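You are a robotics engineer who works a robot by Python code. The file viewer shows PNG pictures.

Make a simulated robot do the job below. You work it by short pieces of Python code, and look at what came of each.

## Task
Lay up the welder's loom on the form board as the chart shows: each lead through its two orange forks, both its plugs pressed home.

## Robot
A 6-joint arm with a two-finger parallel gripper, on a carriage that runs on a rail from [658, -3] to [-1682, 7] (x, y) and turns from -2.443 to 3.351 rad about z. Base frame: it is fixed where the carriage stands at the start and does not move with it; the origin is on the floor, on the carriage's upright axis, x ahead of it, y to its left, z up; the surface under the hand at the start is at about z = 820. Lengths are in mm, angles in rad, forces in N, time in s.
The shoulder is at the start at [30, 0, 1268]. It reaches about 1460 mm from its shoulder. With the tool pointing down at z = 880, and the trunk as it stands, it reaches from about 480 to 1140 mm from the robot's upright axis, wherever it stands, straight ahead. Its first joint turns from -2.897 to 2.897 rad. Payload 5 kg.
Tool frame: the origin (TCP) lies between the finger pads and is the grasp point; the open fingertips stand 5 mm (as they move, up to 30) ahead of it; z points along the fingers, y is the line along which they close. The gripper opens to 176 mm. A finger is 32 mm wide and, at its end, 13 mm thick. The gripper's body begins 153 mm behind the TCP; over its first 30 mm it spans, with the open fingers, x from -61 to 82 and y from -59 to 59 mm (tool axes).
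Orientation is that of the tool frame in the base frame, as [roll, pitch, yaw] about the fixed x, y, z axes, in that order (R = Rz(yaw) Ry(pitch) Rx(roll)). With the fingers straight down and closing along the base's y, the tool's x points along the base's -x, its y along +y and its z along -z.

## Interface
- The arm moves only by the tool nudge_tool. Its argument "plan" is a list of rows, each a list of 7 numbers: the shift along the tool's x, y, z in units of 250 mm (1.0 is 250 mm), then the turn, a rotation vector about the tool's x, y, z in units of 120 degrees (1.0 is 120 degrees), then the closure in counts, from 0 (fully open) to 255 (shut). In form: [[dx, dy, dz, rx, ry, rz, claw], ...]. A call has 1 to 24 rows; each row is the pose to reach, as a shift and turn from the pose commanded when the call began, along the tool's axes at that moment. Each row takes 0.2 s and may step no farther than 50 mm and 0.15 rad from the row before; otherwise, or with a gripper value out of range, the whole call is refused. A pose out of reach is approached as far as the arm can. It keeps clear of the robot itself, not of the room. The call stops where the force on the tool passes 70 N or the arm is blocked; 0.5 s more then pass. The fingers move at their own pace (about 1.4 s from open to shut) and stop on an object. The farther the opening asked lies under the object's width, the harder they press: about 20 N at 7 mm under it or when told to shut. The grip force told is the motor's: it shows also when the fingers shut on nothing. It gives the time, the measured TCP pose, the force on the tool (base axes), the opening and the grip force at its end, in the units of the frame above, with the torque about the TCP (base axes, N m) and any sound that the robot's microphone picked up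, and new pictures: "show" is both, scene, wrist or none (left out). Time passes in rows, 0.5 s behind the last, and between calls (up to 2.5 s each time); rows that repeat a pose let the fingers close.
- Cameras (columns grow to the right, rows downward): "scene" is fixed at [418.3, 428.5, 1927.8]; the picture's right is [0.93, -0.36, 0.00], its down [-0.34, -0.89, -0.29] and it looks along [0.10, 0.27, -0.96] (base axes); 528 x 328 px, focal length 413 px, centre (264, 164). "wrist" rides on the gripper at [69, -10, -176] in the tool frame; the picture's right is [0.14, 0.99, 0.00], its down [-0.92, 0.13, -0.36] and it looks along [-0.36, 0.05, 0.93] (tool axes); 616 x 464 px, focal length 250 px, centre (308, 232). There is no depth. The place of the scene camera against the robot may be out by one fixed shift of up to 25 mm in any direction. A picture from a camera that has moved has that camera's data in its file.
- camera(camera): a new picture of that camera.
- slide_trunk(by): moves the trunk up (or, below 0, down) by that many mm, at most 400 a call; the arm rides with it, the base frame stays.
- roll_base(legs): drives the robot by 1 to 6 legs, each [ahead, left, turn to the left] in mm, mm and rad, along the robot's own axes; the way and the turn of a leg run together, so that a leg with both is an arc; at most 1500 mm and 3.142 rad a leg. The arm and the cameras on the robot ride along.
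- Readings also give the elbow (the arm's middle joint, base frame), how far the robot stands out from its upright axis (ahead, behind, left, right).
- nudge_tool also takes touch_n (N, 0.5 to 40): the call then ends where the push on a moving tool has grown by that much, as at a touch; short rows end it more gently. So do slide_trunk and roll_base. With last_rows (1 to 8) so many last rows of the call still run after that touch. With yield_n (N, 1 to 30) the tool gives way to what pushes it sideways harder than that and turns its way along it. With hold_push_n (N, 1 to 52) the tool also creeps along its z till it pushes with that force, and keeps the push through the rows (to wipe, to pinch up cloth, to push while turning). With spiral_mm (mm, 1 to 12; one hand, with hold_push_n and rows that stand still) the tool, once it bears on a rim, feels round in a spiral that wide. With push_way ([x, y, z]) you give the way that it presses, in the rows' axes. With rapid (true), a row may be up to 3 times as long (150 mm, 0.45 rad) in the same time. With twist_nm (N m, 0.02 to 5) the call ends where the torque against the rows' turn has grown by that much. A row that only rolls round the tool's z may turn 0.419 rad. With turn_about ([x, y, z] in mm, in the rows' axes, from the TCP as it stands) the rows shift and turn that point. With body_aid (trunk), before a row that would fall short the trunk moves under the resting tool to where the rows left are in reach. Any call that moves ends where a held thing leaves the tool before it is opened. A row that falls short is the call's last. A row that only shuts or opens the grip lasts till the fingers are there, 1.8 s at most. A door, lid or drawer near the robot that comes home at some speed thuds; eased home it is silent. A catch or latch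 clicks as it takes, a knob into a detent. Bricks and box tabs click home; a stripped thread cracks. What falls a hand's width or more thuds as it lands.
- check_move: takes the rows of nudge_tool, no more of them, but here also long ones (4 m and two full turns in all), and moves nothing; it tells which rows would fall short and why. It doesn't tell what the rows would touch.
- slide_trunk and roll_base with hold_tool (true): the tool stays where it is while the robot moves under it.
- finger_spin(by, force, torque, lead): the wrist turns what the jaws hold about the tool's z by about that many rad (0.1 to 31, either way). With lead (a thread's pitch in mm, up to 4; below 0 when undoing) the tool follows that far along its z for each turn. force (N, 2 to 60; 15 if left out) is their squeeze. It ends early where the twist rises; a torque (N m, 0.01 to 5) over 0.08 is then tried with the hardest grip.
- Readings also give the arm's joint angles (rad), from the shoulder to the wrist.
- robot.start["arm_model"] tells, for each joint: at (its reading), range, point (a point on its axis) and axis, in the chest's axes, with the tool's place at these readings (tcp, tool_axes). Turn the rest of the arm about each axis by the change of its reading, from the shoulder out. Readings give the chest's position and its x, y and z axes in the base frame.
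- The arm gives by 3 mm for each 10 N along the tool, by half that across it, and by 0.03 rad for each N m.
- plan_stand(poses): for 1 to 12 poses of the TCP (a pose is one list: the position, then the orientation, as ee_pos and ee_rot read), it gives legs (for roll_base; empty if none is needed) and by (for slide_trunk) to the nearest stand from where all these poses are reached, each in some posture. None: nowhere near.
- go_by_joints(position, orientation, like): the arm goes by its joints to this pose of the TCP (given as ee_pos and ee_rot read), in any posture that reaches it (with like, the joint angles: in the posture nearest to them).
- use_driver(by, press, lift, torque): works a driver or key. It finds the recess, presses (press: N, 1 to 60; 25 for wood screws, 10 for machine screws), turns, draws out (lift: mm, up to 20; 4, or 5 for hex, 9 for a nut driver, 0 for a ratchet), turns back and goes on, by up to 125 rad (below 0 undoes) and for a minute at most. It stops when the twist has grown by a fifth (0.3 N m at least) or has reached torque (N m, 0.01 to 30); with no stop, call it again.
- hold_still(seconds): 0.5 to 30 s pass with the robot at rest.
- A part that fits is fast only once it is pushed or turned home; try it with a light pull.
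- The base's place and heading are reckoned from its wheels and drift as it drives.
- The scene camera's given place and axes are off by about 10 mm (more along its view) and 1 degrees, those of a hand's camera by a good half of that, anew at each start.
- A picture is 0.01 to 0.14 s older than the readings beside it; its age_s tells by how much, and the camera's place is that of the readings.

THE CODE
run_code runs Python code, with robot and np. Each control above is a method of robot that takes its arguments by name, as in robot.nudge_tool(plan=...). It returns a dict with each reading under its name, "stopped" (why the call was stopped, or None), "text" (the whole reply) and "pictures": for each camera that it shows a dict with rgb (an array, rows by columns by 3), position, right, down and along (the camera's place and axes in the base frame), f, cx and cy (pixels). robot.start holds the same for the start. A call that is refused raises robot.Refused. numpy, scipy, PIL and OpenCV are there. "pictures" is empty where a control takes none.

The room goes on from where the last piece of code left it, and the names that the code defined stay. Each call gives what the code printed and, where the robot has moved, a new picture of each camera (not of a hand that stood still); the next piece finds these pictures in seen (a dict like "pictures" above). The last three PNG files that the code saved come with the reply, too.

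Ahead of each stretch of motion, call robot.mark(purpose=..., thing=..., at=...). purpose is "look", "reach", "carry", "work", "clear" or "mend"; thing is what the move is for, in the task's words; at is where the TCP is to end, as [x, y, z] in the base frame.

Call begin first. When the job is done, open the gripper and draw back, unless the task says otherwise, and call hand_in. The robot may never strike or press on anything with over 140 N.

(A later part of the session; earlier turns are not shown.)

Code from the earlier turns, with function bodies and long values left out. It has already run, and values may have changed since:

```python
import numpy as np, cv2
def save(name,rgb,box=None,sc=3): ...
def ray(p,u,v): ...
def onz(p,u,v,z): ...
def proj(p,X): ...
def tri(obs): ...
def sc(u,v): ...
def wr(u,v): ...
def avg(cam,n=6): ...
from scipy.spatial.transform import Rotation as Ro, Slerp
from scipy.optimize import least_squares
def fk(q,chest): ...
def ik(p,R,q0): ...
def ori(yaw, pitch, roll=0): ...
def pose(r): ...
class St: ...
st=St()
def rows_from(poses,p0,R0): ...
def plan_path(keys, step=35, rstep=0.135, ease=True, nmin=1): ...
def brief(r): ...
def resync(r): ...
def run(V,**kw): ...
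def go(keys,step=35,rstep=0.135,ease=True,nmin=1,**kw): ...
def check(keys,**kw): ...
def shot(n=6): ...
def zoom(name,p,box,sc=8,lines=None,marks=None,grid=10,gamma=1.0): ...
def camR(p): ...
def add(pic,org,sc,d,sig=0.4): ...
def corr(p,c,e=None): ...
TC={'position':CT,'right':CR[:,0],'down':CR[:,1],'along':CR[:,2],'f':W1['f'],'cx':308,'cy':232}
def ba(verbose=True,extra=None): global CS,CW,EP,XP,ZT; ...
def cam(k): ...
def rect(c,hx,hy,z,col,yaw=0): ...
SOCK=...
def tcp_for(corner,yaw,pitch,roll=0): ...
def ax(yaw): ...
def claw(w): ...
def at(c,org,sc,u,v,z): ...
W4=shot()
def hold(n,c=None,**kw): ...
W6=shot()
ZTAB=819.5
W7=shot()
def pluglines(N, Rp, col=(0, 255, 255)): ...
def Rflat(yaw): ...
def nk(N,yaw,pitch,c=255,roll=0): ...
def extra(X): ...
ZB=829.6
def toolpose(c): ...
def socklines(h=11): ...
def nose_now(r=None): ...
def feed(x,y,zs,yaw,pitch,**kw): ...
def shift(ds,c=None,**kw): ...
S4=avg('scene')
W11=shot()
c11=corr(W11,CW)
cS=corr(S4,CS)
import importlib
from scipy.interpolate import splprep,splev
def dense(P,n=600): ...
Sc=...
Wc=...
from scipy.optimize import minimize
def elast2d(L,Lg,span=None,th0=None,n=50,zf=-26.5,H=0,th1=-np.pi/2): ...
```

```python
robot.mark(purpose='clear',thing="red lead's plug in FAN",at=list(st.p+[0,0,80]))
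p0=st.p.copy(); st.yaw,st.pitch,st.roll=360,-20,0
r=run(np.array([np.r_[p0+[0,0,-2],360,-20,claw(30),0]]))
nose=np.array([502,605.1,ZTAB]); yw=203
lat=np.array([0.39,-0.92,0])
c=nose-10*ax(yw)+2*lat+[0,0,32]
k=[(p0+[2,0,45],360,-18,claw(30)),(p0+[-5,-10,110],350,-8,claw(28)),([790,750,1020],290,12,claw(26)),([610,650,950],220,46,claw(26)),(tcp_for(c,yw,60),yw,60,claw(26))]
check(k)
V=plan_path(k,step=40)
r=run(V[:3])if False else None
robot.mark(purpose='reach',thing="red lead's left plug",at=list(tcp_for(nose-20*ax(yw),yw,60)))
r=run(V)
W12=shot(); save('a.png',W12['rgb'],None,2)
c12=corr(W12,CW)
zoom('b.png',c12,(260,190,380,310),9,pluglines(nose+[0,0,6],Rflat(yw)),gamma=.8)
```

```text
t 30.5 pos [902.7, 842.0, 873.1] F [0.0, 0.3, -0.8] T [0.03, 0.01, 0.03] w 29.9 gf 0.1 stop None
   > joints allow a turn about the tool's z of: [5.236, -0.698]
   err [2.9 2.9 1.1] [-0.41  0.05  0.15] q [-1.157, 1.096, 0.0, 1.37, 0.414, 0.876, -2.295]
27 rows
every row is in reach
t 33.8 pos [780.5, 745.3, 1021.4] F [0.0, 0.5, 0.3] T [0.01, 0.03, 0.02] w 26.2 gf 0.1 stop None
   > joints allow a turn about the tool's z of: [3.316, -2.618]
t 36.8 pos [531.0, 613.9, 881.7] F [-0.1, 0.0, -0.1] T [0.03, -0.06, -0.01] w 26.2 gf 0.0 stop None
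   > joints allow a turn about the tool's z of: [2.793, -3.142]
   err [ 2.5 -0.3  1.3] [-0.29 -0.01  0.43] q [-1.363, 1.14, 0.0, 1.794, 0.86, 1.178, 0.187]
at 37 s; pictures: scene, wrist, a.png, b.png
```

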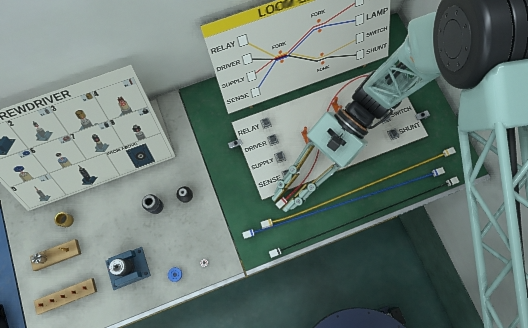

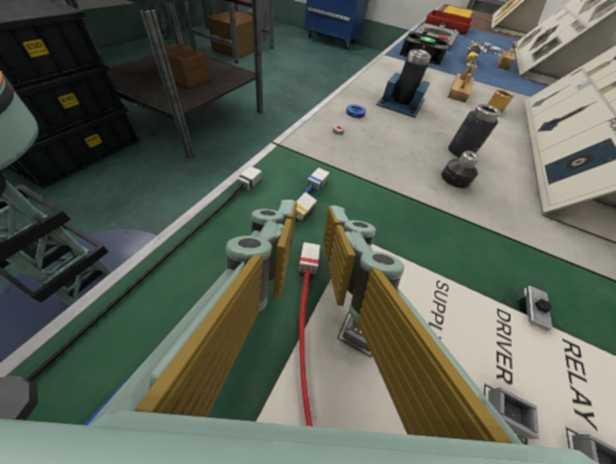

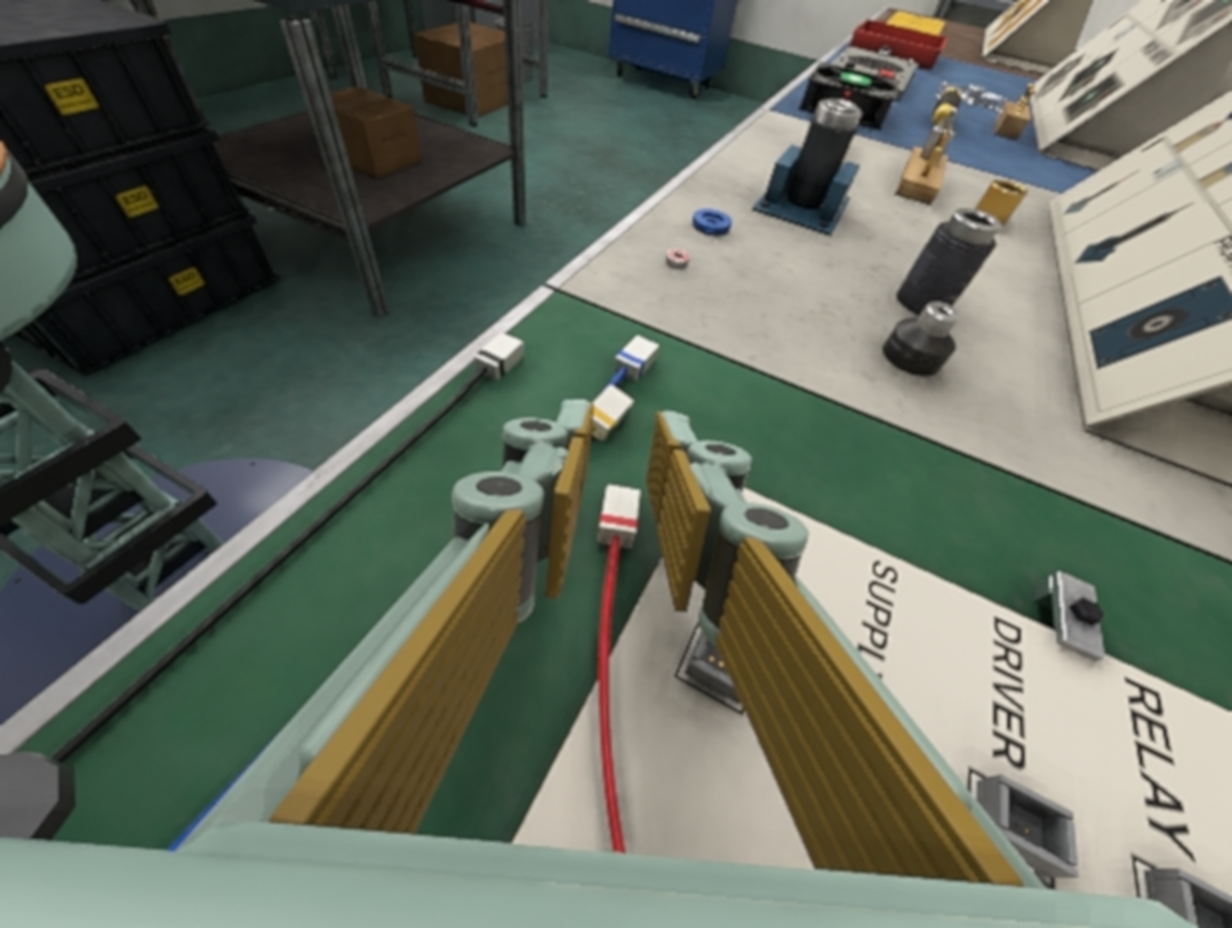

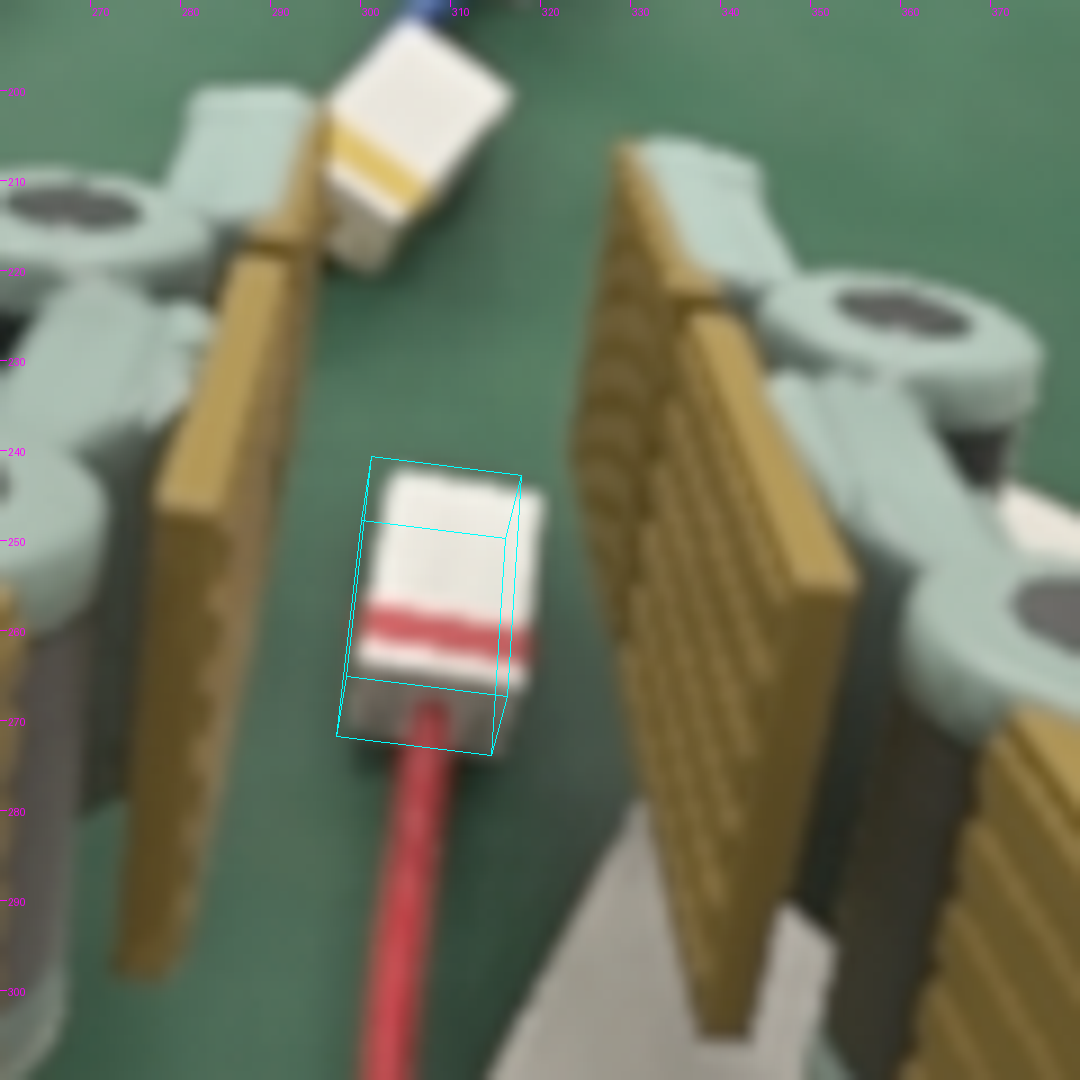

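```python
from scipy.ndimage import map_coordinates
PD=dict(L=27.6,W=16.6,T=12.0,s1=20.6,s2=25.4)
def Rplug(yaw,tilt,roll=0): return Ro.from_euler('ZYX',[yaw,tilt,roll],degrees=True).as_matrix()  # tilt>0: nose down
def pedges(D,held=False):
    L,W,T=D['L'],D['W']/2,D['T']/2; w=W-2.5
    E={'nose':([0,-w,T],[0,w,T]),'s1':([-D['s1'],-w,T],[-D['s1'],w,T]),'s2':([-D['s2'],-w,T],[-D['s2'],w,T]),
       'rt':([-L,-w,T],[-L,w,T]),'rb1':([-L,-W+1.5,-T],[-L,-3.8,-T]),'rb2':([-L,3.8,-T],[-L,W-1.5,-T])}
    if not held: E.update({'sa':([-2,W,T],[-18,W,T]),'sb':([-2,-W,T],[-18,-W,T])})
    return {k:np.array(v,float) for k,v in E.items()}
def edge_find(p,a,b,rng=1.6,pol=0,ch=None):
    g=p['rgb'].astype(float); g=g.mean(2) if ch is None else g[...,ch]
    t=(b-a)/np.linalg.norm(b-a); n=np.array([-t[1],t[0]]); o=np.arange(-rng-.5,rng+.51,0.1); out=[]
    for f0,f1 in((0,.5),(.5,1)):
        P=a+np.linspace(f0,f1,7)[:,None]*(b-a); Q=P[:,None]+o[None,:,None]*n
        pr=map_coordinates(g,[Q[...,1]-.5,Q[...,0]-.5],order=3).mean(0); d=pr[10:]-pr[:-10]; oo=o[5:-5]
        sc=np.abs(d) if pol==0 else d*pol; j=sc.argmax()
        if 0<j<len(d)-1 and sc[j]>2.5: out.append(((f0+f1)/2,P.mean(0)+oo[j]*n,n,sc[j]))
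    return out
def fitplug(p,posefn,x0,sig,held=False,D=None,iters=4,rng=1.6,skip=(),verbose=True):
    D=D or PD; E=pedges(D,held); x=np.array(x0,float); x0=x.copy()
    for it in range(iters):
        N,R=posefn(x); M=[]
        fwd=proj(p,N)-proj(p,N-R[:,0]*5)
        for k,(A,B) in E.items():
            if k in skip: continue
            a,b=proj(p,N+R@A),proj(p,N+R@B); t=b-a; n=np.array([-t[1],t[0]]); sgn=np.sign(n@fwd)
            pol={'s1':sgn,'s2':-sgn}.get(k,0)
            for f,q,n,stg in edge_find(p,a,b,rng if it<2 else 1.1,pol): M.append((k,A+f*(B-A),q,n))
        def f(x):
            N,R=posefn(x); return np.r_[[(proj(p,N+R@X)-q)@n/0.3 for k,X,q,n in M],(x-x0)/sig]
        o=least_squares(f,x,loss='soft_l1'); x=o.x
    if verbose: print('   res',[(m[0],round(e*0.3,1)) for m,e in zip(M,o.fun)])
    return x
def ontable(x,z=None):
    R=Rplug(x[2],x[3]); zz=(ZB-12 if z is None else z)+6*np.cos(np.radians(x[3]))+max(0,-x[3])*np.pi/180*27.6
    return np.array([x[0],x[1],zz]),R
def pluglines(N,Rp,col=(0,255,255)):
    L,W,T=PD['L'],PD['W']/2,PD['T']/2
    P={(a,b,c):N+Rp@np.array([-L*a,W*b,T*c]) for a in(0,1) for b in(-1,1) for c in(-1,1)}
    out=[(P[k1],P[k2],col) for k1 in P for k2 in P if k1<k2 and sum(x!=y for x,y in zip(k1,k2))==1 and not(k1[2]==-1 and k2[2]==-1 and k1[0]==0)]
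    for s_ in(PD['s1'],PD['s2']): out.append((N+Rp@[-s_,-W,T],N+Rp@[-s_,W,T],col))
    return out
for nm,c,x0 in [('W3 red',cam('W3'),[1004.5,640.2,8,0]),('W3 black',cam('W3'),[987.6,496.7,-1,0]),('W4',corr(W4,CW),[1004.5,640.2,8,0]),('W6',corr(W6,CW),[1029.5,643.5,8,0]),('W2 y',cam('W2'),[1020,575.1,1,0])]:
    print(nm,fitplug(c,ontable,x0,[3,3,5,8]).round(1))
x=fitplug(c12,ontable,[503.5,607,203,7],[3,3,5,8]); print(x.round(1))
zoom('b.png',c12,(285,225,335,285),16,pluglines(*ontable(x)),gamma=.8)
```

```text
res [('nose', np.float64(0.0)), ('nose', np.float64(0.1)), ('s1', np.float64(-0.1)), ('s1', np.float64(0.0)), ('s2', np.float64(-0.4)), ('s2', np.float64(-0.3)), ('rt', np.float64(0.4)), ('rt', np.float64(0.5)), ('rb1', np.float64(0.0)), ('rb1', np.float64(-0.1)), ('sa', np.float64(-0.1)), ('sa', np.float64(-0.3)), ('sb', np.float64(0.2)), ('sb', np.float64(0.2))]
W3 red [1.004e+03 6.404e+02 8.100e+00 7.000e-01]
   res [('nose', np.float64(-0.0)), ('nose', np.float64(-0.0)), ('s1', np.float64(0.1)), ('s1', np.float64(0.1)), ('s2', np.float64(-0.2)), ('s2', np.float64(-0.1)), ('rb2', np.float64(0.1)), ('rb2', np.float64(0.0)), ('sa', np.float64(0.1)), ('sa', np.float64(0.1)), ('sb', np.float64(-0.0)), ('sb', np.float64(-0.2))]
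W3 black [ 9.875e+02  4.969e+02 -2.000e-01  1.800e+00]
   res [('s1', np.float64(0.6)), ('s1', np.float64(0.5)), ('rt', np.float64(-0.1)), ('rt', np.float64(-0.2)), ('rb1', np.float64(-0.1)), ('rb1', np.float64(-0.1)), ('sa', np.float64(-0.2)), ('sa', np.float64(-0.5)), ('sb', np.float64(0.6)), ('sb', np.float64(0.2))]
W4 [1002.4  639.9    8.9   12.3]
   res [('nose', np.float64(-0.1)), ('nose', np.float64(-0.0)), ('s1', np.float64(-0.4)), ('s1', np.float64(-0.2)), ('s2', np.float64(-0.7)), ('s2', np.float64(-0.6)), ('rt', np.float64(0.1)), ('rt', np.float64(0.3)), ('rb1', np.float64(0.5)), ('rb1', np.float64(0.1)), ('rb2', np.float64(0.1)), ('rb2', np.float64(0.2))]
W6 [ 1.0315e+03  6.4370e+02  7.2000e+00 -3.0000e-01]
   res [('nose', np.float64(-0.1)), ('nose', np.float64(-0.3)), ('s1', np.float64(-0.1)), ('s1', np.float64(-0.1)), ('s2', np.float64(0.2)), ('s2', np.float64(-0.0)), ('rb1', np.float64(0.0)), ('rb1', np.float64(-0.3)), ('rb2', np.float64(0.3)), ('rb2', np.float64(0.3)), ('sa', np.float64(0.0)), ('sa', np.float64(-0.3)), ('sb', np.float64(0.2)), ('sb', np.float64(-0.0))]
W2 y [1019.2  575.4    2.5    3.3]
   res [('nose', np.float64(-0.0)), ('nose', np.float64(-0.0)), ('s1', np.float64(-0.2)), ('s1', np.float64(-0.2)), ('s2', np.float64(-0.3)), ('s2', np.float64(-0.3)), ('rt', np.float64(0.5)), ('rt', np.float64(0.6)), ('rb1', np.float64(0.1)), ('rb1', np.float64(0.2)), ('rb2', np.float64(0.1)), ('rb2', np.float64(-0.1)), ('sa', np.float64(-0.1)), ('sa', np.float64(-0.0)), ('sb', np.float64(0.0)), ('sb', np.float64(0.1))]
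[502.1 607.9 199.5   9.6]
at 37 s; pictures: b.png
```

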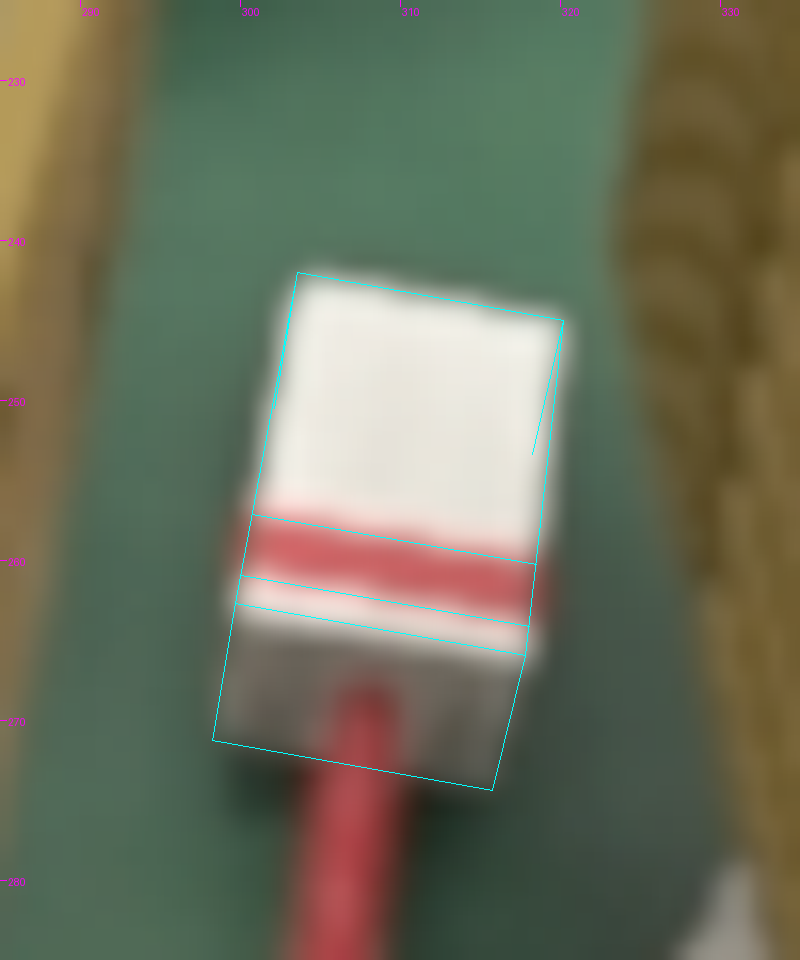

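```python
np.set_printoptions(suppress=True)
PD.update(L=28.1,s2=25.6)
P,R=toolpose(c12); print(P-st.p); st.p=P.copy()
nose=np.array([502.1,607.9,ZB-12+0.7]); yw=202; lat=np.array([-ax(yw)[1],ax(yw)[0],0]); print(lat)
c0=nose-9*ax(200)+2.3*lat; c1_=nose-20*ax(200)+10*lat
k=[(tcp_for(c0+[0,0,16],yw,56),yw,56,claw(26)),(tcp_for(c0+[0,0,6],yw,55),yw,55,claw(26)),(tcp_for(c0+6*lat-3*ax(yw)+[0,0,4.5],yw,55),yw,55,claw(26)),(tcp_for(c1_+[0,0,3],yw,55),yw,55,claw(26))]
r=go(k,step=5,touch_n=4)
W13=shot(); c13=corr(W13,CW)
N0=nose+8*lat
x=fitplug(c13,ontable,[N0[0],N0[1],202,8],[3,3,5,8],rng=2.5,verbose=False); print(x.round(1))
zoom('b.png',c13,(275,195,345,275),12,pluglines(*ontable(x)),gamma=.8)
```

```text
[2.34230725 0.11148166 1.36580768]
[ 0.37460659 -0.92718385  0.        ]
t 39.3 pos [537.9, 610.6, 852.0] F [0.0, -0.5, -0.2] T [0.0, 0.04, -0.02] w 26.2 gf 0.0 stop None
   > joints allow a turn about the tool's z of: [2.793, -3.142]
   err [-1.  -0.6  0.4] [-0.24  0.28  0.09] q [-1.363, 1.141, 0.0, 1.827, 0.881, 1.07, 0.164]
[505.2 600.5 200.8   9.7]
at 39 s; pictures: scene, wrist, b.png
```

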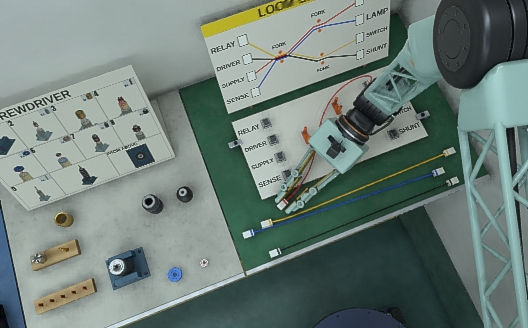

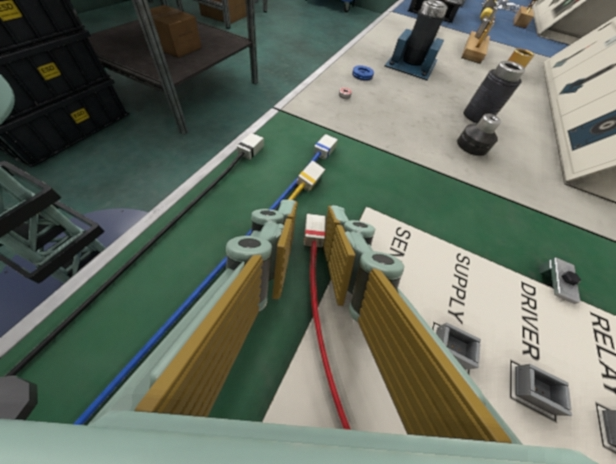

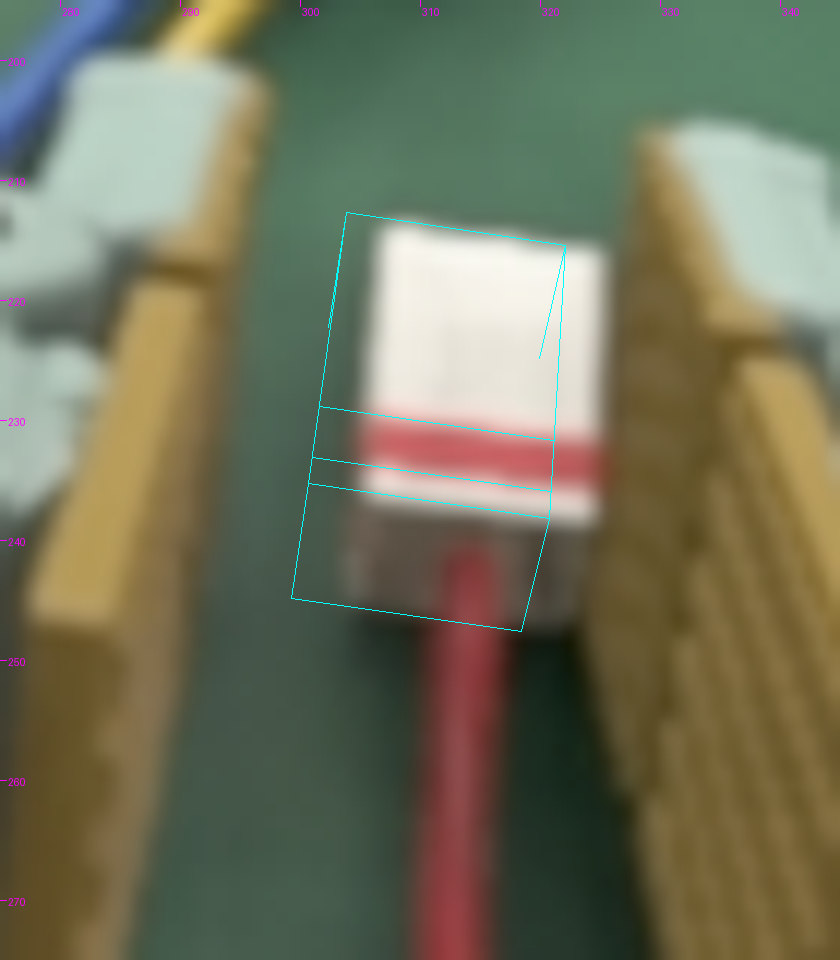

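```python
r=hold(2,255)
def heldpose(x):
    # x: nose x,z in the tool frame, angle (deg) between tool z and the plug's axis, y
    a=np.radians(x[2]); fw=np.array([np.sin(a),0,np.cos(a)]); up=np.array([np.cos(a),0,-np.sin(a)])
    return np.array([x[0],x[3],x[1]]),np.array([fw,np.cross(up,fw),up]).T
def fitheld(W,x0,sig=(1.5,1.0,6,0.7),rng=2.0,name='b.png',skip=(),verbose=False):
    t=dict(corr(TC,CW)); t['rgb']=W['rgb']
    x=fitplug(t,heldpose,x0,np.array(sig),held=True,rng=rng,verbose=verbose,skip=skip); print('held',x.round(1))
    if name: zoom(name,t,(285,195,340,260),12,pluglines(*heldpose(x)),gamma=.8)
    return x
def held_guess(c,xp,z=None):
    P,R=toolpose(c); N,Rp=ontable(xp,z); n=R.T@(N-P); f=R.T@Rp[:,0]; return [n[0],n[2],np.degrees(np.arctan2(f[0],f[2])),0]
W14=shot(); g=held_guess(c13,x); print(g)
H=fitheld(W14,g,verbose=True)
print('first plug',fitheld(W7,[-6,44.4,20,0],name='c.png'))
```

```text
t 40.0 pos [537.8, 610.2, 851.9] F [0.2, -0.6, -0.2] T [-0.02, 0.01, 0.01] w 16.5 gf 20.5 stop None
   > mean force: [0.19, 0.27, -0.02]
   > joints allow a turn about the tool's z of: [2.793, -3.142]
   err [-1.1 -1.   0.3] [-0.32 -0.06  0.14] q [-1.365, 1.141, 0.0, 1.829, 0.88, 1.066, 0.169]
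[np.float64(-2.5841017531871935), np.float64(44.00604446226092), np.float64(25.14263703364536), 0]
   res [('nose', np.float64(0.0)), ('nose', np.float64(0.2)), ('s1', np.float64(-0.1)), ('s1', np.float64(0.0)), ('s2', np.float64(-0.2)), ('s2', np.float64(-0.1)), ('rt', np.float64(0.2)), ('rt', np.float64(0.4)), ('rb1', np.float64(-0.5)), ('rb1', np.float64(-0.3)), ('rb2', np.float64(-0.0)), ('rb2', np.float64(0.1))]
held [-2.4 44.5 25.9  0. ]
held [-6.3 44.4 19.   0. ]
first plug [-6.30732883 44.40940713 18.98607603  0.00000097]
at 40 s; pictures: scene, wrist, b.png, c.png
```

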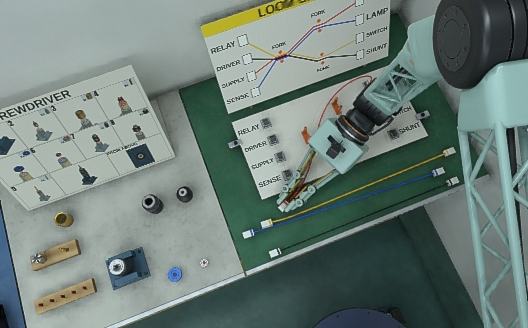

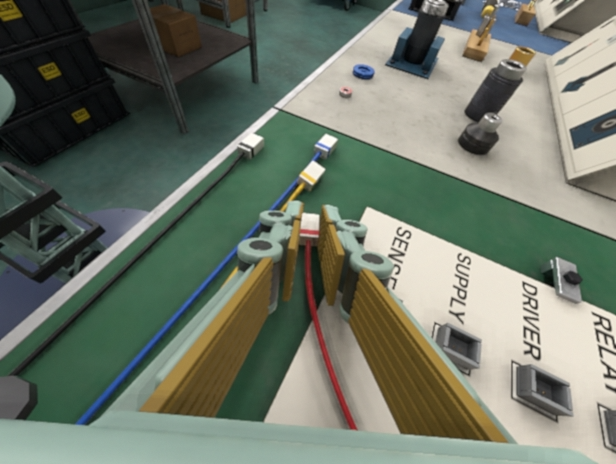

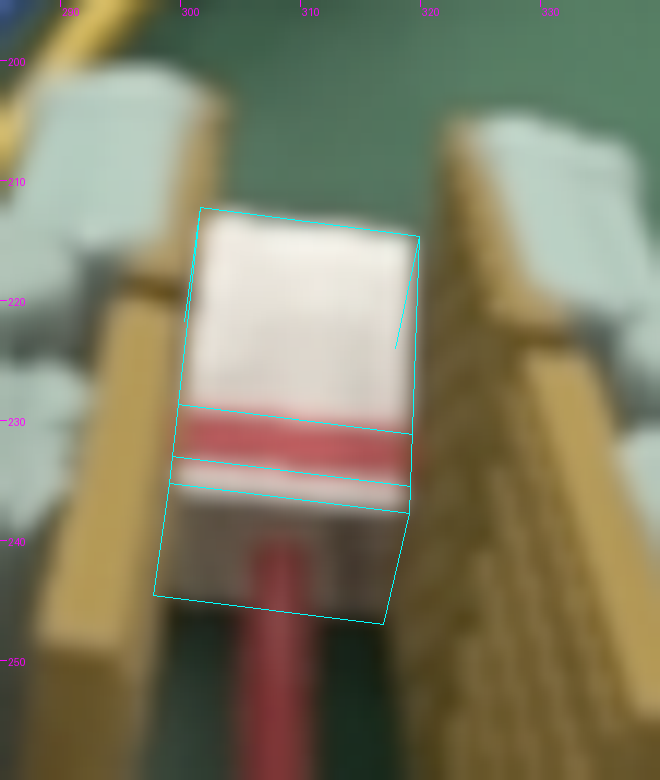

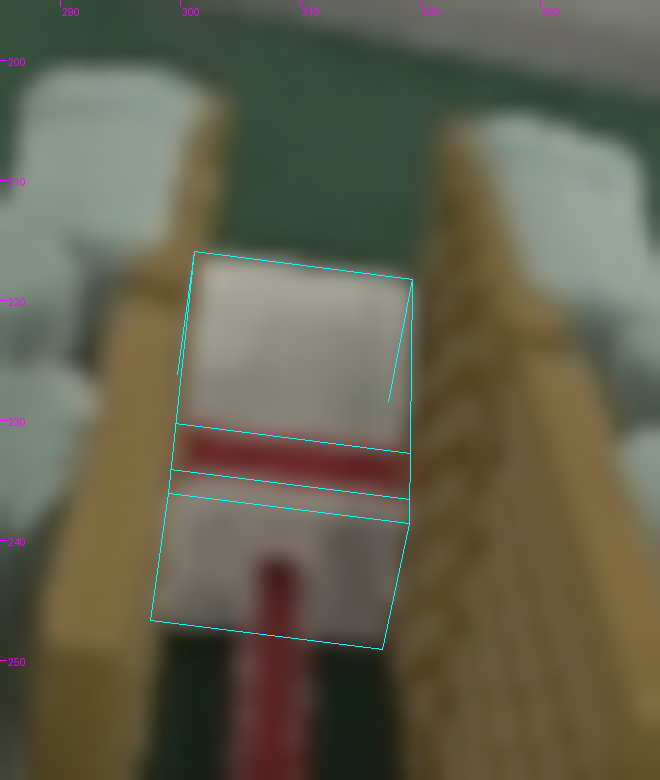

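```python
import mujoco, time
print(mujoco.__version__)
FORK={'f1':(650.7,758.5),'fu':(766.4,808.5),'fl':(766.4,708.6)}
class Lead:
    def __init__(s,L=497,Lg=80,mu=0.6,n=40,mplug=0.008,fl=0.0,GJ=0.8):
        s.n=n;s.h=h=L/n/1000; lam=0.03; EI=lam*9.81*(Lg/1000)**3; k=EI/h
        body=''
        for i in range(n):
            kk=2*k if i==0 else k
            body+=f'<body name="s{i}" pos="{-0.014 if i==0 else -h} 0 0">'+''.join(f'<joint type="hinge" axis="{a}" stiffness="{kk*(GJ if j==0 else 1)}" damping="{k*0.03}" armature="2e-7" frictionloss="{fl*EI}"/>' for j,a in enumerate(("1 0 0","0 1 0","0 0 1")))+f'<geom type="capsule" fromto="0 0 0 {-h} 0 0" size="0.002" mass="{lam*h}" contype="1" conaffinity="2"/>'
        body+=f'<body name="B" pos="{-h} 0 0" euler="0 0 180">'+''.join(f'<joint type="hinge" axis="{a}" stiffness="{2*k}" damping="{k*0.03}" armature="2e-7"/>' for a in ("1 0 0","0 1 0","0 0 1"))+f'<geom type="box" pos="0.014 0 0" size="0.014 0.008 0.006" mass="{mplug}" contype="4" conaffinity="8"/><site name="nB" pos="0.028 0 0"/></body>'+'</body>'*n
        env=f'<geom type="plane" pos="0 0 {(ZB-12)/1e3}" size="3 3 1" contype="10" conaffinity="5"/><geom type="box" pos="0.7213 0.7585 {(ZB-6)/1e3}" size="0.25 0.12 0.006" contype="10" conaffinity="5"/>'
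        for x,y in FORK.values():
            for d in(-14,14): env+=f'<geom type="capsule" fromto="{x/1e3} {(y+d)/1e3} {ZB/1e3} {x/1e3} {(y+d)/1e3} 0.8695" size="0.004" contype="2" conaffinity="1"/>'
            env+=f'<geom type="box" pos="{x/1e3} {y/1e3} {(ZB+1.5)/1e3}" size="0.007 0.019 0.0015" contype="2" conaffinity="1"/>'
        for x,y in SOCK.values(): env+=f'<geom type="box" pos="{x/1e3} {y/1e3} {(ZB+5.5)/1e3}" size="0.009 0.011 0.0055" contype="2" conaffinity="1"/>'
        xml=f'<mujoco><option timestep="0.001" integrator="implicitfast" cone="elliptic" impratio="5"/><default><geom friction="{mu} 0 0" solref="0.004 1"/></default><worldbody>{env}<body name="mA" mocap="true"><site name="mA"/></body><body name="mB" mocap="true"><site name="mB"/></body><body name="A"><freejoint/><geom type="box" size="0.014 0.008 0.006" mass="{mplug}" contype="4" conaffinity="8"/><site name="nA" pos="0.014 0 0"/>{body}</body></worldbody><equality><weld site1="nA" site2="mA" solref="0.004 1" solimp="0.99 0.999 0.001" torquescale="0.1"/><weld site1="nB" site2="mB" solref="0.004 1" solimp="0.99 0.999 0.001" torquescale="0.1" active="false"/></equality></mujoco>'
        s.m=mujoco.MjModel.from_xml_string(xml); s.d=mujoco.MjData(s.m); s.ids=[s.m.body(f's{i}').id for i in range(n)]+[s.m.body('B').id]
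    def q(s,yaw,tilt): return Ro.from_matrix(Rplug(yaw,tilt)).as_quat()[[3,0,1,2]]
    def lay(s,N,yaw,lineyaw):
        s.d.qpos[:3]=(np.array(N)-14*ax(yaw))/1e3; s.d.qpos[3:7]=s.q(yaw,0); s.d.qpos[9]=np.radians(lineyaw-yaw); s.cur=[np.r_[N,yaw,0],None]; s.setm(0,s.cur[0]); s.wait(0.3)
    def setm(s,i,v): s.d.mocap_pos[i]=v[:3]/1e3; s.d.mocap_quat[i]=s.q(v[3],v[4])
    def wait(s,t): mujoco.mj_step(s.m,s.d,int(t*1000))
    def grabB(s):
        N=s.d.site('nB').xpos*1e3; y,t,_=Ro.from_matrix(s.d.site('nB').xmat.reshape(3,3)).as_euler('ZYX',degrees=True); s.cur[1]=np.r_[N,y%360,t]; s.setm(1,s.cur[1]); s.d.eq_active[1]=1
    def move(s,i,keys,v=170,settle=0.5):
        from scipy.interpolate import PchipInterpolator
        K=np.array([s.cur[i]]+[np.array(k,float) for k in keys]); T=np.r_[0,np.cumsum([max(np.linalg.norm((b-a)[:3])/v,np.linalg.norm((b-a)[3:])/60,.05) for a,b in zip(K[:-1],K[1:])])]
        f=PchipInterpolator(T,K)
        for t in np.linspace(0,T[-1],int(T[-1]*200)): s.setm(i,f(t)); mujoco.mj_step(s.m,s.d,5)
        s.cur[i]=K[-1]; s.wait(settle)
    def pts(s): return s.d.xpos[s.ids]*1e3
    def cross(s,x):
        P=s.pts(); out=[]
        for a,b in zip(P[:-1],P[1:]):
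            if (a[0]-x)*(b[0]-x)<0: out.append((a+(b-a)*(x-a[0])/(b[0]-a[0]))[1:].round().tolist())
        return out
    def rep(s,t=''): P=s.pts(); print(t,'x766',s.cross(766.4),'x651',s.cross(650.7),'peakR',P[:20][P[:20,2].argmax()].round(),'peakL',P[20:][P[20:,2].argmax()].round())
    def state(s):
        import copy; return copy.copy(s.d),[None if c is None else c.copy() for c in s.cur]
    def restore(s,x):
        import copy; s.d=copy.copy(x[0]); s.cur=[None if c is None else c.copy() for c in x[1]]
def first(Lg,mu,fl=0):
    A=Lead(Lg=Lg,mu=mu,fl=fl); A.lay([1030,643,ZB-6],7.8,3.8)
    A.move(0,[[1025,645,870,7.8,4],[985,690,960,6,25],[925,780,1000,2,58],[888,836,930,0,86],[882,839,868,0,90],[881.6,839.3,831,0,90]]); return A
for Lg,mu in((60,.6),(80,.6),(80,1.0),(100,.6)):
    t0=time.time(); A=first(Lg,mu); A.rep(f'{Lg} {mu}'); print('   ',A.cross(722),A.cross(700),(A.d.site('nB').xpos*1e3).round(),round(time.time()-t0,1))
```

```text
3.10.0
60 0.6 x766 [[758.0, 832.0]] x651 [[642.0, 832.0]] peakR [849. 844. 890.] peakL [656. 645. 832.]
    [[696.0, 832.0]] [[676.0, 832.0]] [498. 604. 824.] 11.4
80 0.6 x766 [[787.0, 870.0]] x651 [[658.0, 832.0]] peakR [827. 826. 912.] peakL [727. 733. 835.]
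    [[726.0, 833.0]] [[699.0, 832.0]] [493. 602. 824.] 9.3
80 1.0 x766 [[787.0, 869.0]] x651 [[672.0, 832.0]] peakR [826. 824. 910.] peakL [721. 735. 834.]
    [[736.0, 834.0]] [[713.0, 832.0]] [486. 601. 824.] 8.4
100 0.6 x766 [[796.0, 897.0]] x651 [[674.0, 832.0]] peakR [818. 822. 919.] peakL [716. 744. 849.]
    [[751.0, 854.0]] [[723.0, 839.0]] [490. 601. 824.] 8.1
at 40 s; pictures: none, as the robot has not moved
```

```python
SIM={}
for Lg,mu,fl in((95,.8,0),(95,.8,2),(80,.8,5)):
    A=first(Lg,mu,fl); A.rep(f'{Lg} {mu} {fl}'); print('   ',A.cross(722),A.cross(700),(A.d.site('nB').xpos*1e3).round())
    A.grabB()
    A.move(1,[[480,605,900,203,0],[450,680,960,200,-10],[435,705,950,197,-8]]); A.rep(' high')
    A.move(1,[[420,700,900,197,0]]); A.rep(' mid')
    A.move(1,[[420,685,860,197,5]]); A.rep(' low')
    SIM[Lg,mu,fl]=(A,A.state())
    A.move(1,[[470,705,880,190,45],[540,728,875,182,85],[561.4,731.5,850,180,90],[561.4,731.5,831,180,90]],settle=1.5); A.rep(' plugged')
```

```text
95 0.8 0 x766 [[800.0, 890.0]] x651 [[675.0, 832.0]] peakR [826. 827. 915.] peakL [715. 744. 843.]
    [[754.0, 848.0]] [[725.0, 836.0]] [487. 601. 824.]
 high x766 [[783.0, 871.0]] x651 [[738.0, 842.0]] peakR [839. 819. 895.] peakL [461. 713. 944.]
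 mid x766 [[783.0, 872.0]] x651 [[738.0, 835.0]] peakR [828. 813. 896.] peakL [447. 708. 898.]
 low x766 [[782.0, 877.0]] x651 [[738.0, 834.0]] peakR [833. 815. 902.] peakL [459. 697. 861.]
 plugged x766 [[731.0, 844.0]] x651 [[657.0, 873.0]] peakR [851. 809. 899.] peakL [594. 690. 904.]
95 0.8 2 x766 [[800.0, 890.0]] x651 [[675.0, 832.0]] peakR [826. 828. 914.] peakL [715. 745. 843.]
    [[754.0, 848.0]] [[726.0, 836.0]] [487. 601. 824.]
 high x766 [[783.0, 871.0]] x651 [[738.0, 842.0]] peakR [839. 819. 895.] peakL [461. 713. 944.]
 mid x766 [[783.0, 873.0]] x651 [[738.0, 835.0]] peakR [829. 813. 896.] peakL [447. 708. 898.]
 low x766 [[782.0, 877.0]] x651 [[738.0, 834.0]] peakR [833. 815. 902.] peakL [459. 697. 861.]
 plugged x766 [[731.0, 845.0]] x651 [[658.0, 873.0]] peakR [843. 801. 900.] peakL [595. 691. 903.]
80 0.8 5 x766 [[787.0, 869.0]] x651 [[667.0, 832.0]] peakR [826. 825. 911.] peakL [724. 735. 834.]
    [[733.0, 834.0]] [[708.0, 832.0]] [488. 601. 824.]
 high x766 [[784.0, 857.0]] x651 [[738.0, 836.0]] peakR [847. 823. 888.] peakL [461. 713. 944.]
 mid x766 [[784.0, 863.0]] x651 [[738.0, 834.0]] peakR [839. 819. 892.] peakL [447. 708. 898.]
 low x766 [[776.0, 860.0]] x651 [[736.0, 832.0]] peakR [843. 818. 896.] peakL [459. 697. 861.]
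 plugged x766 [[788.0, 859.0]] x651 [[675.0, 861.0]] peakR [837. 817. 903.] peakL [591. 690. 903.]
at 40 s; pictures: none, as the robot has not moved
```

```python
zoom('a.png',cam('S'),(235,200,295,265),16)
zoom('b.png',c12,(225,160,345,230),10)
```

```text
at 40 s; pictures: a.png, b.png
```

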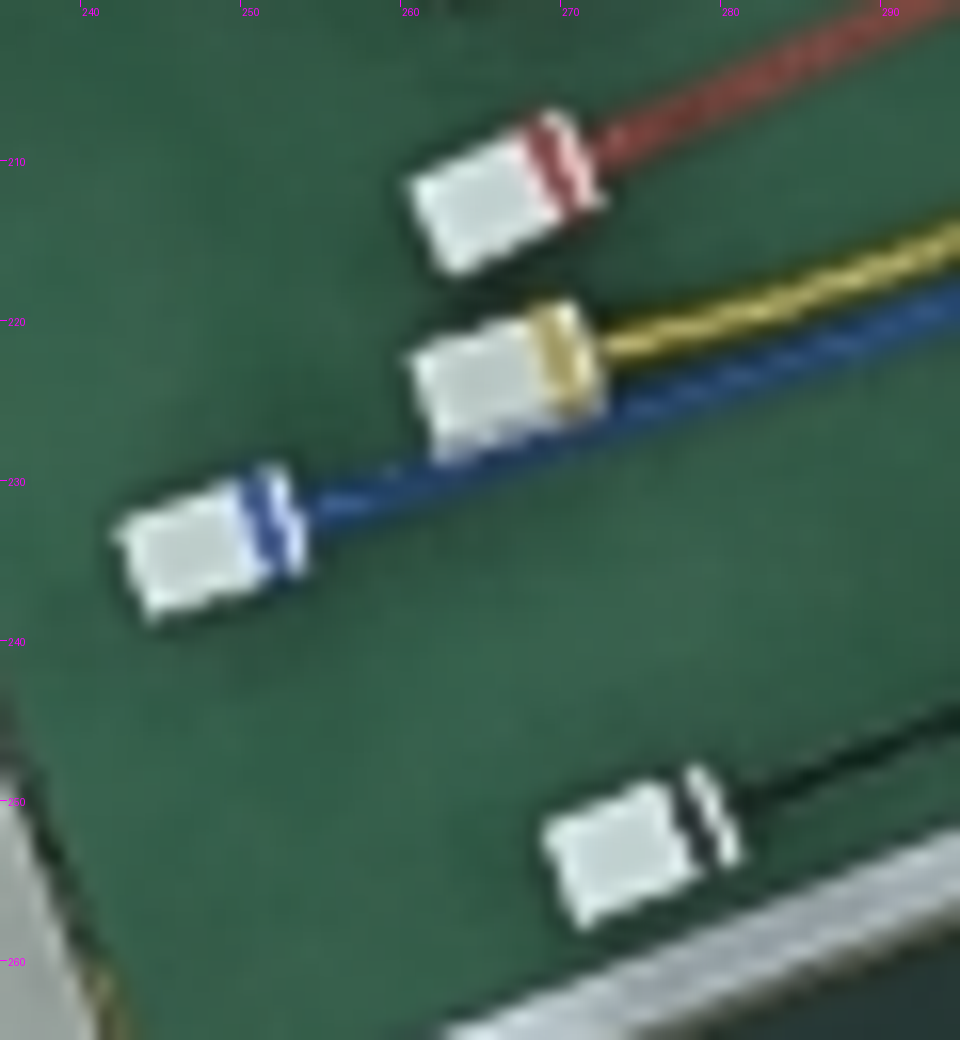

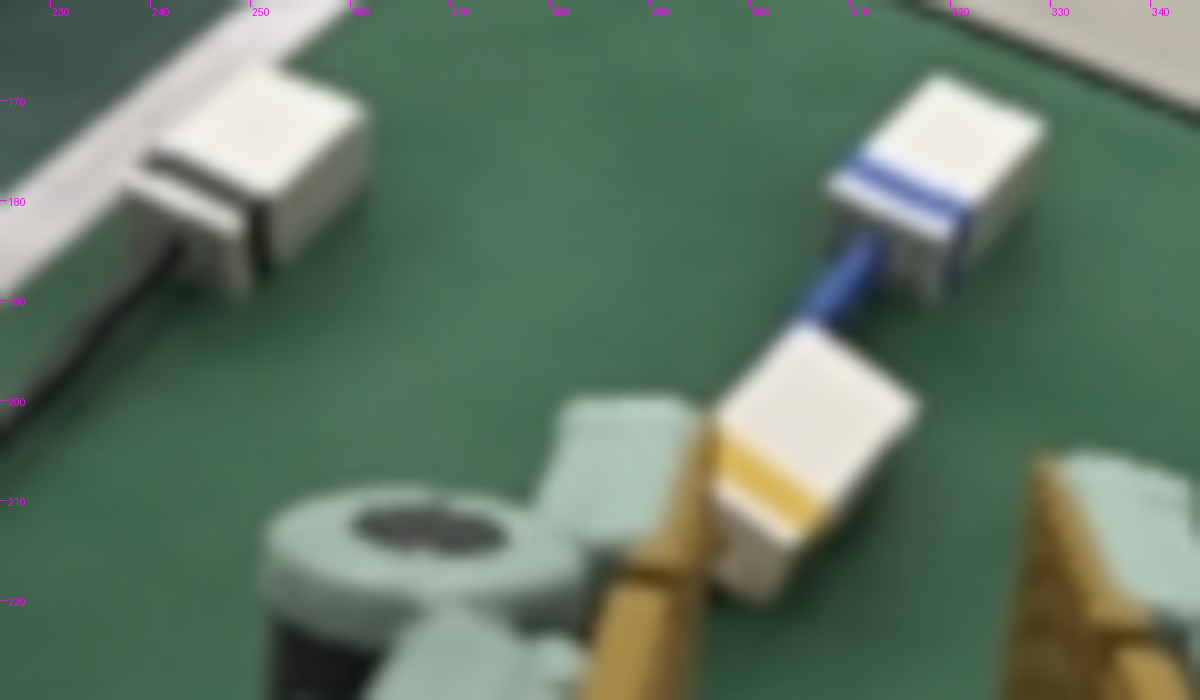

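```python
cS0=cam('S'); LN={}
for k_,(a,b) in {'r':((405,182),(448,282)),'y':((402,357),(440,458)),'b':((112,532),(150,625)),'k':((540,825),(580,932))}.items():
    A_=at(cS0,(235,200),16,*a,ZB);B_=at(cS0,(235,200),16,*b,ZB); LN[k_]=(A_+B_)/2; R_=(XP[k_+'+']+XP[k_+'-'])/2
    print(k_,LN[k_],R_.round(1),'wire',round(np.linalg.norm(LN[k_]-R_)-56,1))
print([at(c12,(225,160),10,*q,ZB) for q in[(258,60),(368,110),(938,70),(1048,124)]])
def rear2nose(rear,yaw,tilt): return np.r_[np.array(rear)+28*Rplug(yaw,tilt)[:,0],yaw,tilt]
def chordpt(S,head,z,chord,yaw=None,tilt=0):
    d=np.sqrt(chord**2-(z-859)**2); return rear2nose([*(np.array(S)+d*ax(head)[:2]),z],head if yaw is None else yaw,tilt)
for Lg in (80,100):
    A=first(Lg,.8); A.grabB(); s0=A.state(); SIM[Lg]=(A,s0)
    for chord in (470,480):
        A.restore(s0); F=SOCK['FAN']
        A.move(1,[chordpt(F,211,900,chord-15),chordpt(F,209,990,chord,tilt=-10)]); A.rep(f'{Lg} {chord} up')
        A.move(1,[chordpt(F,197.5,990,chord,tilt=-10)]); A.rep('  over')
        A.move(1,[chordpt(F,197.5,930,chord)]); A.rep('  930')
        A.move(1,[chordpt(F,197.5,865,chord)]); A.rep('  865')
```

```text
r [455.5  601.35 829.6 ] [1004.5  640.2  829.7] wire 494.3
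y [444.1  574.45 829.6 ] [1020.1  575.1  829.8] wire 520.0
b [389.6 565.7 829.6] [964.8 534.  829.7] wire 520.0
k [437.5  495.15 829.6 ] [987.7 496.7 829.8] wire 494.2
[array([435.1, 488.5, 829.6]), array([435.4, 504.9, 829.6]), array([385.8, 559.6, 829.6]), array([387.6, 576.2, 829.6])]
80 470 up x766 [[779.0, 877.0]] x651 [[714.0, 880.0]] peakR [837. 817. 891.] peakL [487. 620. 988.]
  over x766 [[804.0, 879.0]] x651 [[767.0, 875.0]] peakR [834. 825. 891.] peakL [451. 703. 988.]
  930 x766 [[804.0, 867.0]] x651 [[766.0, 846.0]] peakR [843. 828. 886.] peakL [438. 700. 928.]
  865 x766 [[805.0, 865.0]] x651 [[766.0, 835.0]] peakR [836. 826. 892.] peakL [433. 698. 864.]
80 480 up x766 [[774.0, 883.0]] x651 [[709.0, 893.0]] peakR [826. 808. 890.] peakL [477. 615. 988.]
  over x766 [[803.0, 884.0]] x651 [[767.0, 888.0]] peakR [821. 820. 890.] peakL [441. 700. 988.]
  930 x766 [[803.0, 870.0]] x651 [[766.0, 858.0]] peakR [842. 827. 884.] peakL [429. 697. 928.]
  865 x766 [[804.0, 863.0]] x651 [[766.0, 837.0]] peakR [842. 827. 885.] peakL [424. 695. 864.]
100 470 up x766 [[779.0, 896.0]] x651 [[713.0, 892.0]] peakR [821. 808. 904.] peakL [486. 620. 988.]
  over x766 [[803.0, 897.0]] x651 [[766.0, 887.0]] peakR [816. 819. 903.] peakL [451. 703. 988.]
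  930 x766 [[804.0, 887.0]] x651 [[766.0, 861.0]] peakR [825. 822. 899.] peakL [438. 700. 928.]
  865 x766 [[804.0, 883.0]] x651 [[766.0, 843.0]] peakR [825. 823. 898.] peakL [433. 698. 864.]
100 480 up x766 [[777.0, 903.0]] x651 [[712.0, 907.0]] peakR [809. 801. 905.] peakL [477. 615. 988.]
  over x766 [[803.0, 901.0]] x651 [[766.0, 900.0]] peakR [802. 814. 903.] peakL [441. 700. 988.]
  930 x766 [[803.0, 889.0]] x651 [[766.0, 873.0]] peakR [823. 821. 896.] peakL [429. 697. 928.]
  865 x766 [[803.0, 877.0]] x651 [[766.0, 846.0]] peakR [831. 824. 890.] peakL [424. 695. 864.]
at 40 s; pictures: none, as the robot has not moved
```

```python
F=SOCK['FAN']
for Lg in (80,100):
    A,s0=SIM[Lg]; A.restore(s0); chord=468
    A.move(1,[chordpt(F,211,900,450,205,15),chordpt(F,209,1000,chord,205,45)]); A.rep(f'{Lg} {chord} up')
    A.move(1,[chordpt(F,197.5,1000,chord,197.5,75)]); A.rep('  over')
    A.move(1,[chordpt(F,197.5,930,chord,197.5,75)]); A.rep('  930')
    A.move(1,[chordpt(F,197.5,870,chord,197.5,75)]); A.rep('  870')
    A.move(1,[[500,715,848,190,85],[561.4,731.5,848,180,90],[561.4,731.5,831,180,90]],settle=1.5); A.rep('  plugged')
```

```text
80 468 up x766 [[775.0, 887.0]] x651 [[708.0, 906.0]] peakR [830. 811. 896.] peakL [ 514.  634. 1005.]
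  over x766 [[801.0, 895.0]] x651 [[763.0, 915.0]] peakR [673. 770. 906.] peakL [ 489.  714. 1016.]
  930 x766 [[803.0, 878.0]] x651 [[766.0, 872.0]] peakR [834. 825. 890.] peakL [472. 710. 947.]
  870 x766 [[804.0, 862.0]] x651 [[766.0, 838.0]] peakR [843. 828. 885.] peakL [479. 712. 889.]
  plugged x766 [[808.0, 863.0]] x651 [[754.0, 842.0]] peakR [841. 828. 898.] peakL [592. 704. 923.]
100 468 up x766 [[776.0, 904.0]] x651 [[706.0, 923.0]] peakR [813. 802. 909.] peakL [ 525.  639. 1007.]
  over x766 [[800.0, 925.0]] x651 [[761.0, 956.0]] peakR [684. 772. 943.] peakL [ 498.  717. 1024.]
  930 x766 [[805.0, 907.0]] x651 [[768.0, 910.0]] peakR [793. 813. 908.] peakL [493. 716. 957.]
  870 x766 [[805.0, 894.0]] x651 [[767.0, 877.0]] peakR [814. 819. 901.] peakL [498. 718. 901.]
  plugged x766 [[671.0, 897.0]] x651 [[669.0, 914.0]] peakR [857. 771. 915.] peakL [628. 680. 917.]
at 40 s; pictures: none, as the robot has not moved
```

```python
Nt=np.array([H[0],0,H[1]]); ANG=H[2]+0.5
def pk(v,c=255): return nk(v[:3],v[3],90-ANG-v[4],c)
k=[pk(chordpt(F,211.5,865,438,203,12)),pk(chordpt(F,211,920,455,205,22)),pk(chordpt(F,208,1000,463,204,45)),pk(chordpt(F,197.5,990,463,197.5,75))]
print([np.round(x[0]) for x in k]); check(k)
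robot.mark(purpose='carry',thing="red lead over the upper fork and the first fork",at=list(k[-1][0]))
r=go(k,step=25,rstep=0.11)
W15=shot(); S5=avg('scene'); c15=corr(W15,CW)
zoom('a.png',c15,(230,190,400,430),5,gamma=.8); zoom('b.png',S5,(220,40,440,230),6)
```

```text
[array([514., 613., 889.]), array([497., 608., 944.]), array([ 485.,  629., 1023.]), array([ 441.,  700., 1006.])]
11 rows
would fall short: row 6, 7, 8, 9, 10, 11 (row 6: the arm would meet the robot's body; short by 18.0 mm and 0.087 rad; the last pose is in reach with the trunk moved by 50.0 mm; with body_aid the robot looks for a place from which the rows are in reach)
t 42.2 pos [487.8, 617.9, 1003.4] F [-0.8, -0.3, -0.9] T [-0.01, -0.01, 0.0] w 16.2 gf 19.1 stop None
   > out of reach, approached as far as the arm can: row 8 (row 8: the arm would meet the robot's body; short by 17.0 mm and 0.105 rad)
   > joints allow a turn about the tool's z of: [2.443, -3.491]
   err [ 47.3 -82.3  -2.7] [-14.58  37.3    6.7 ] q [-1.583, 0.742, 0.0, 2.019, 0.7, 0.735, 0.536]
at 43 s; pictures: scene, wrist, a.png, b.png
```

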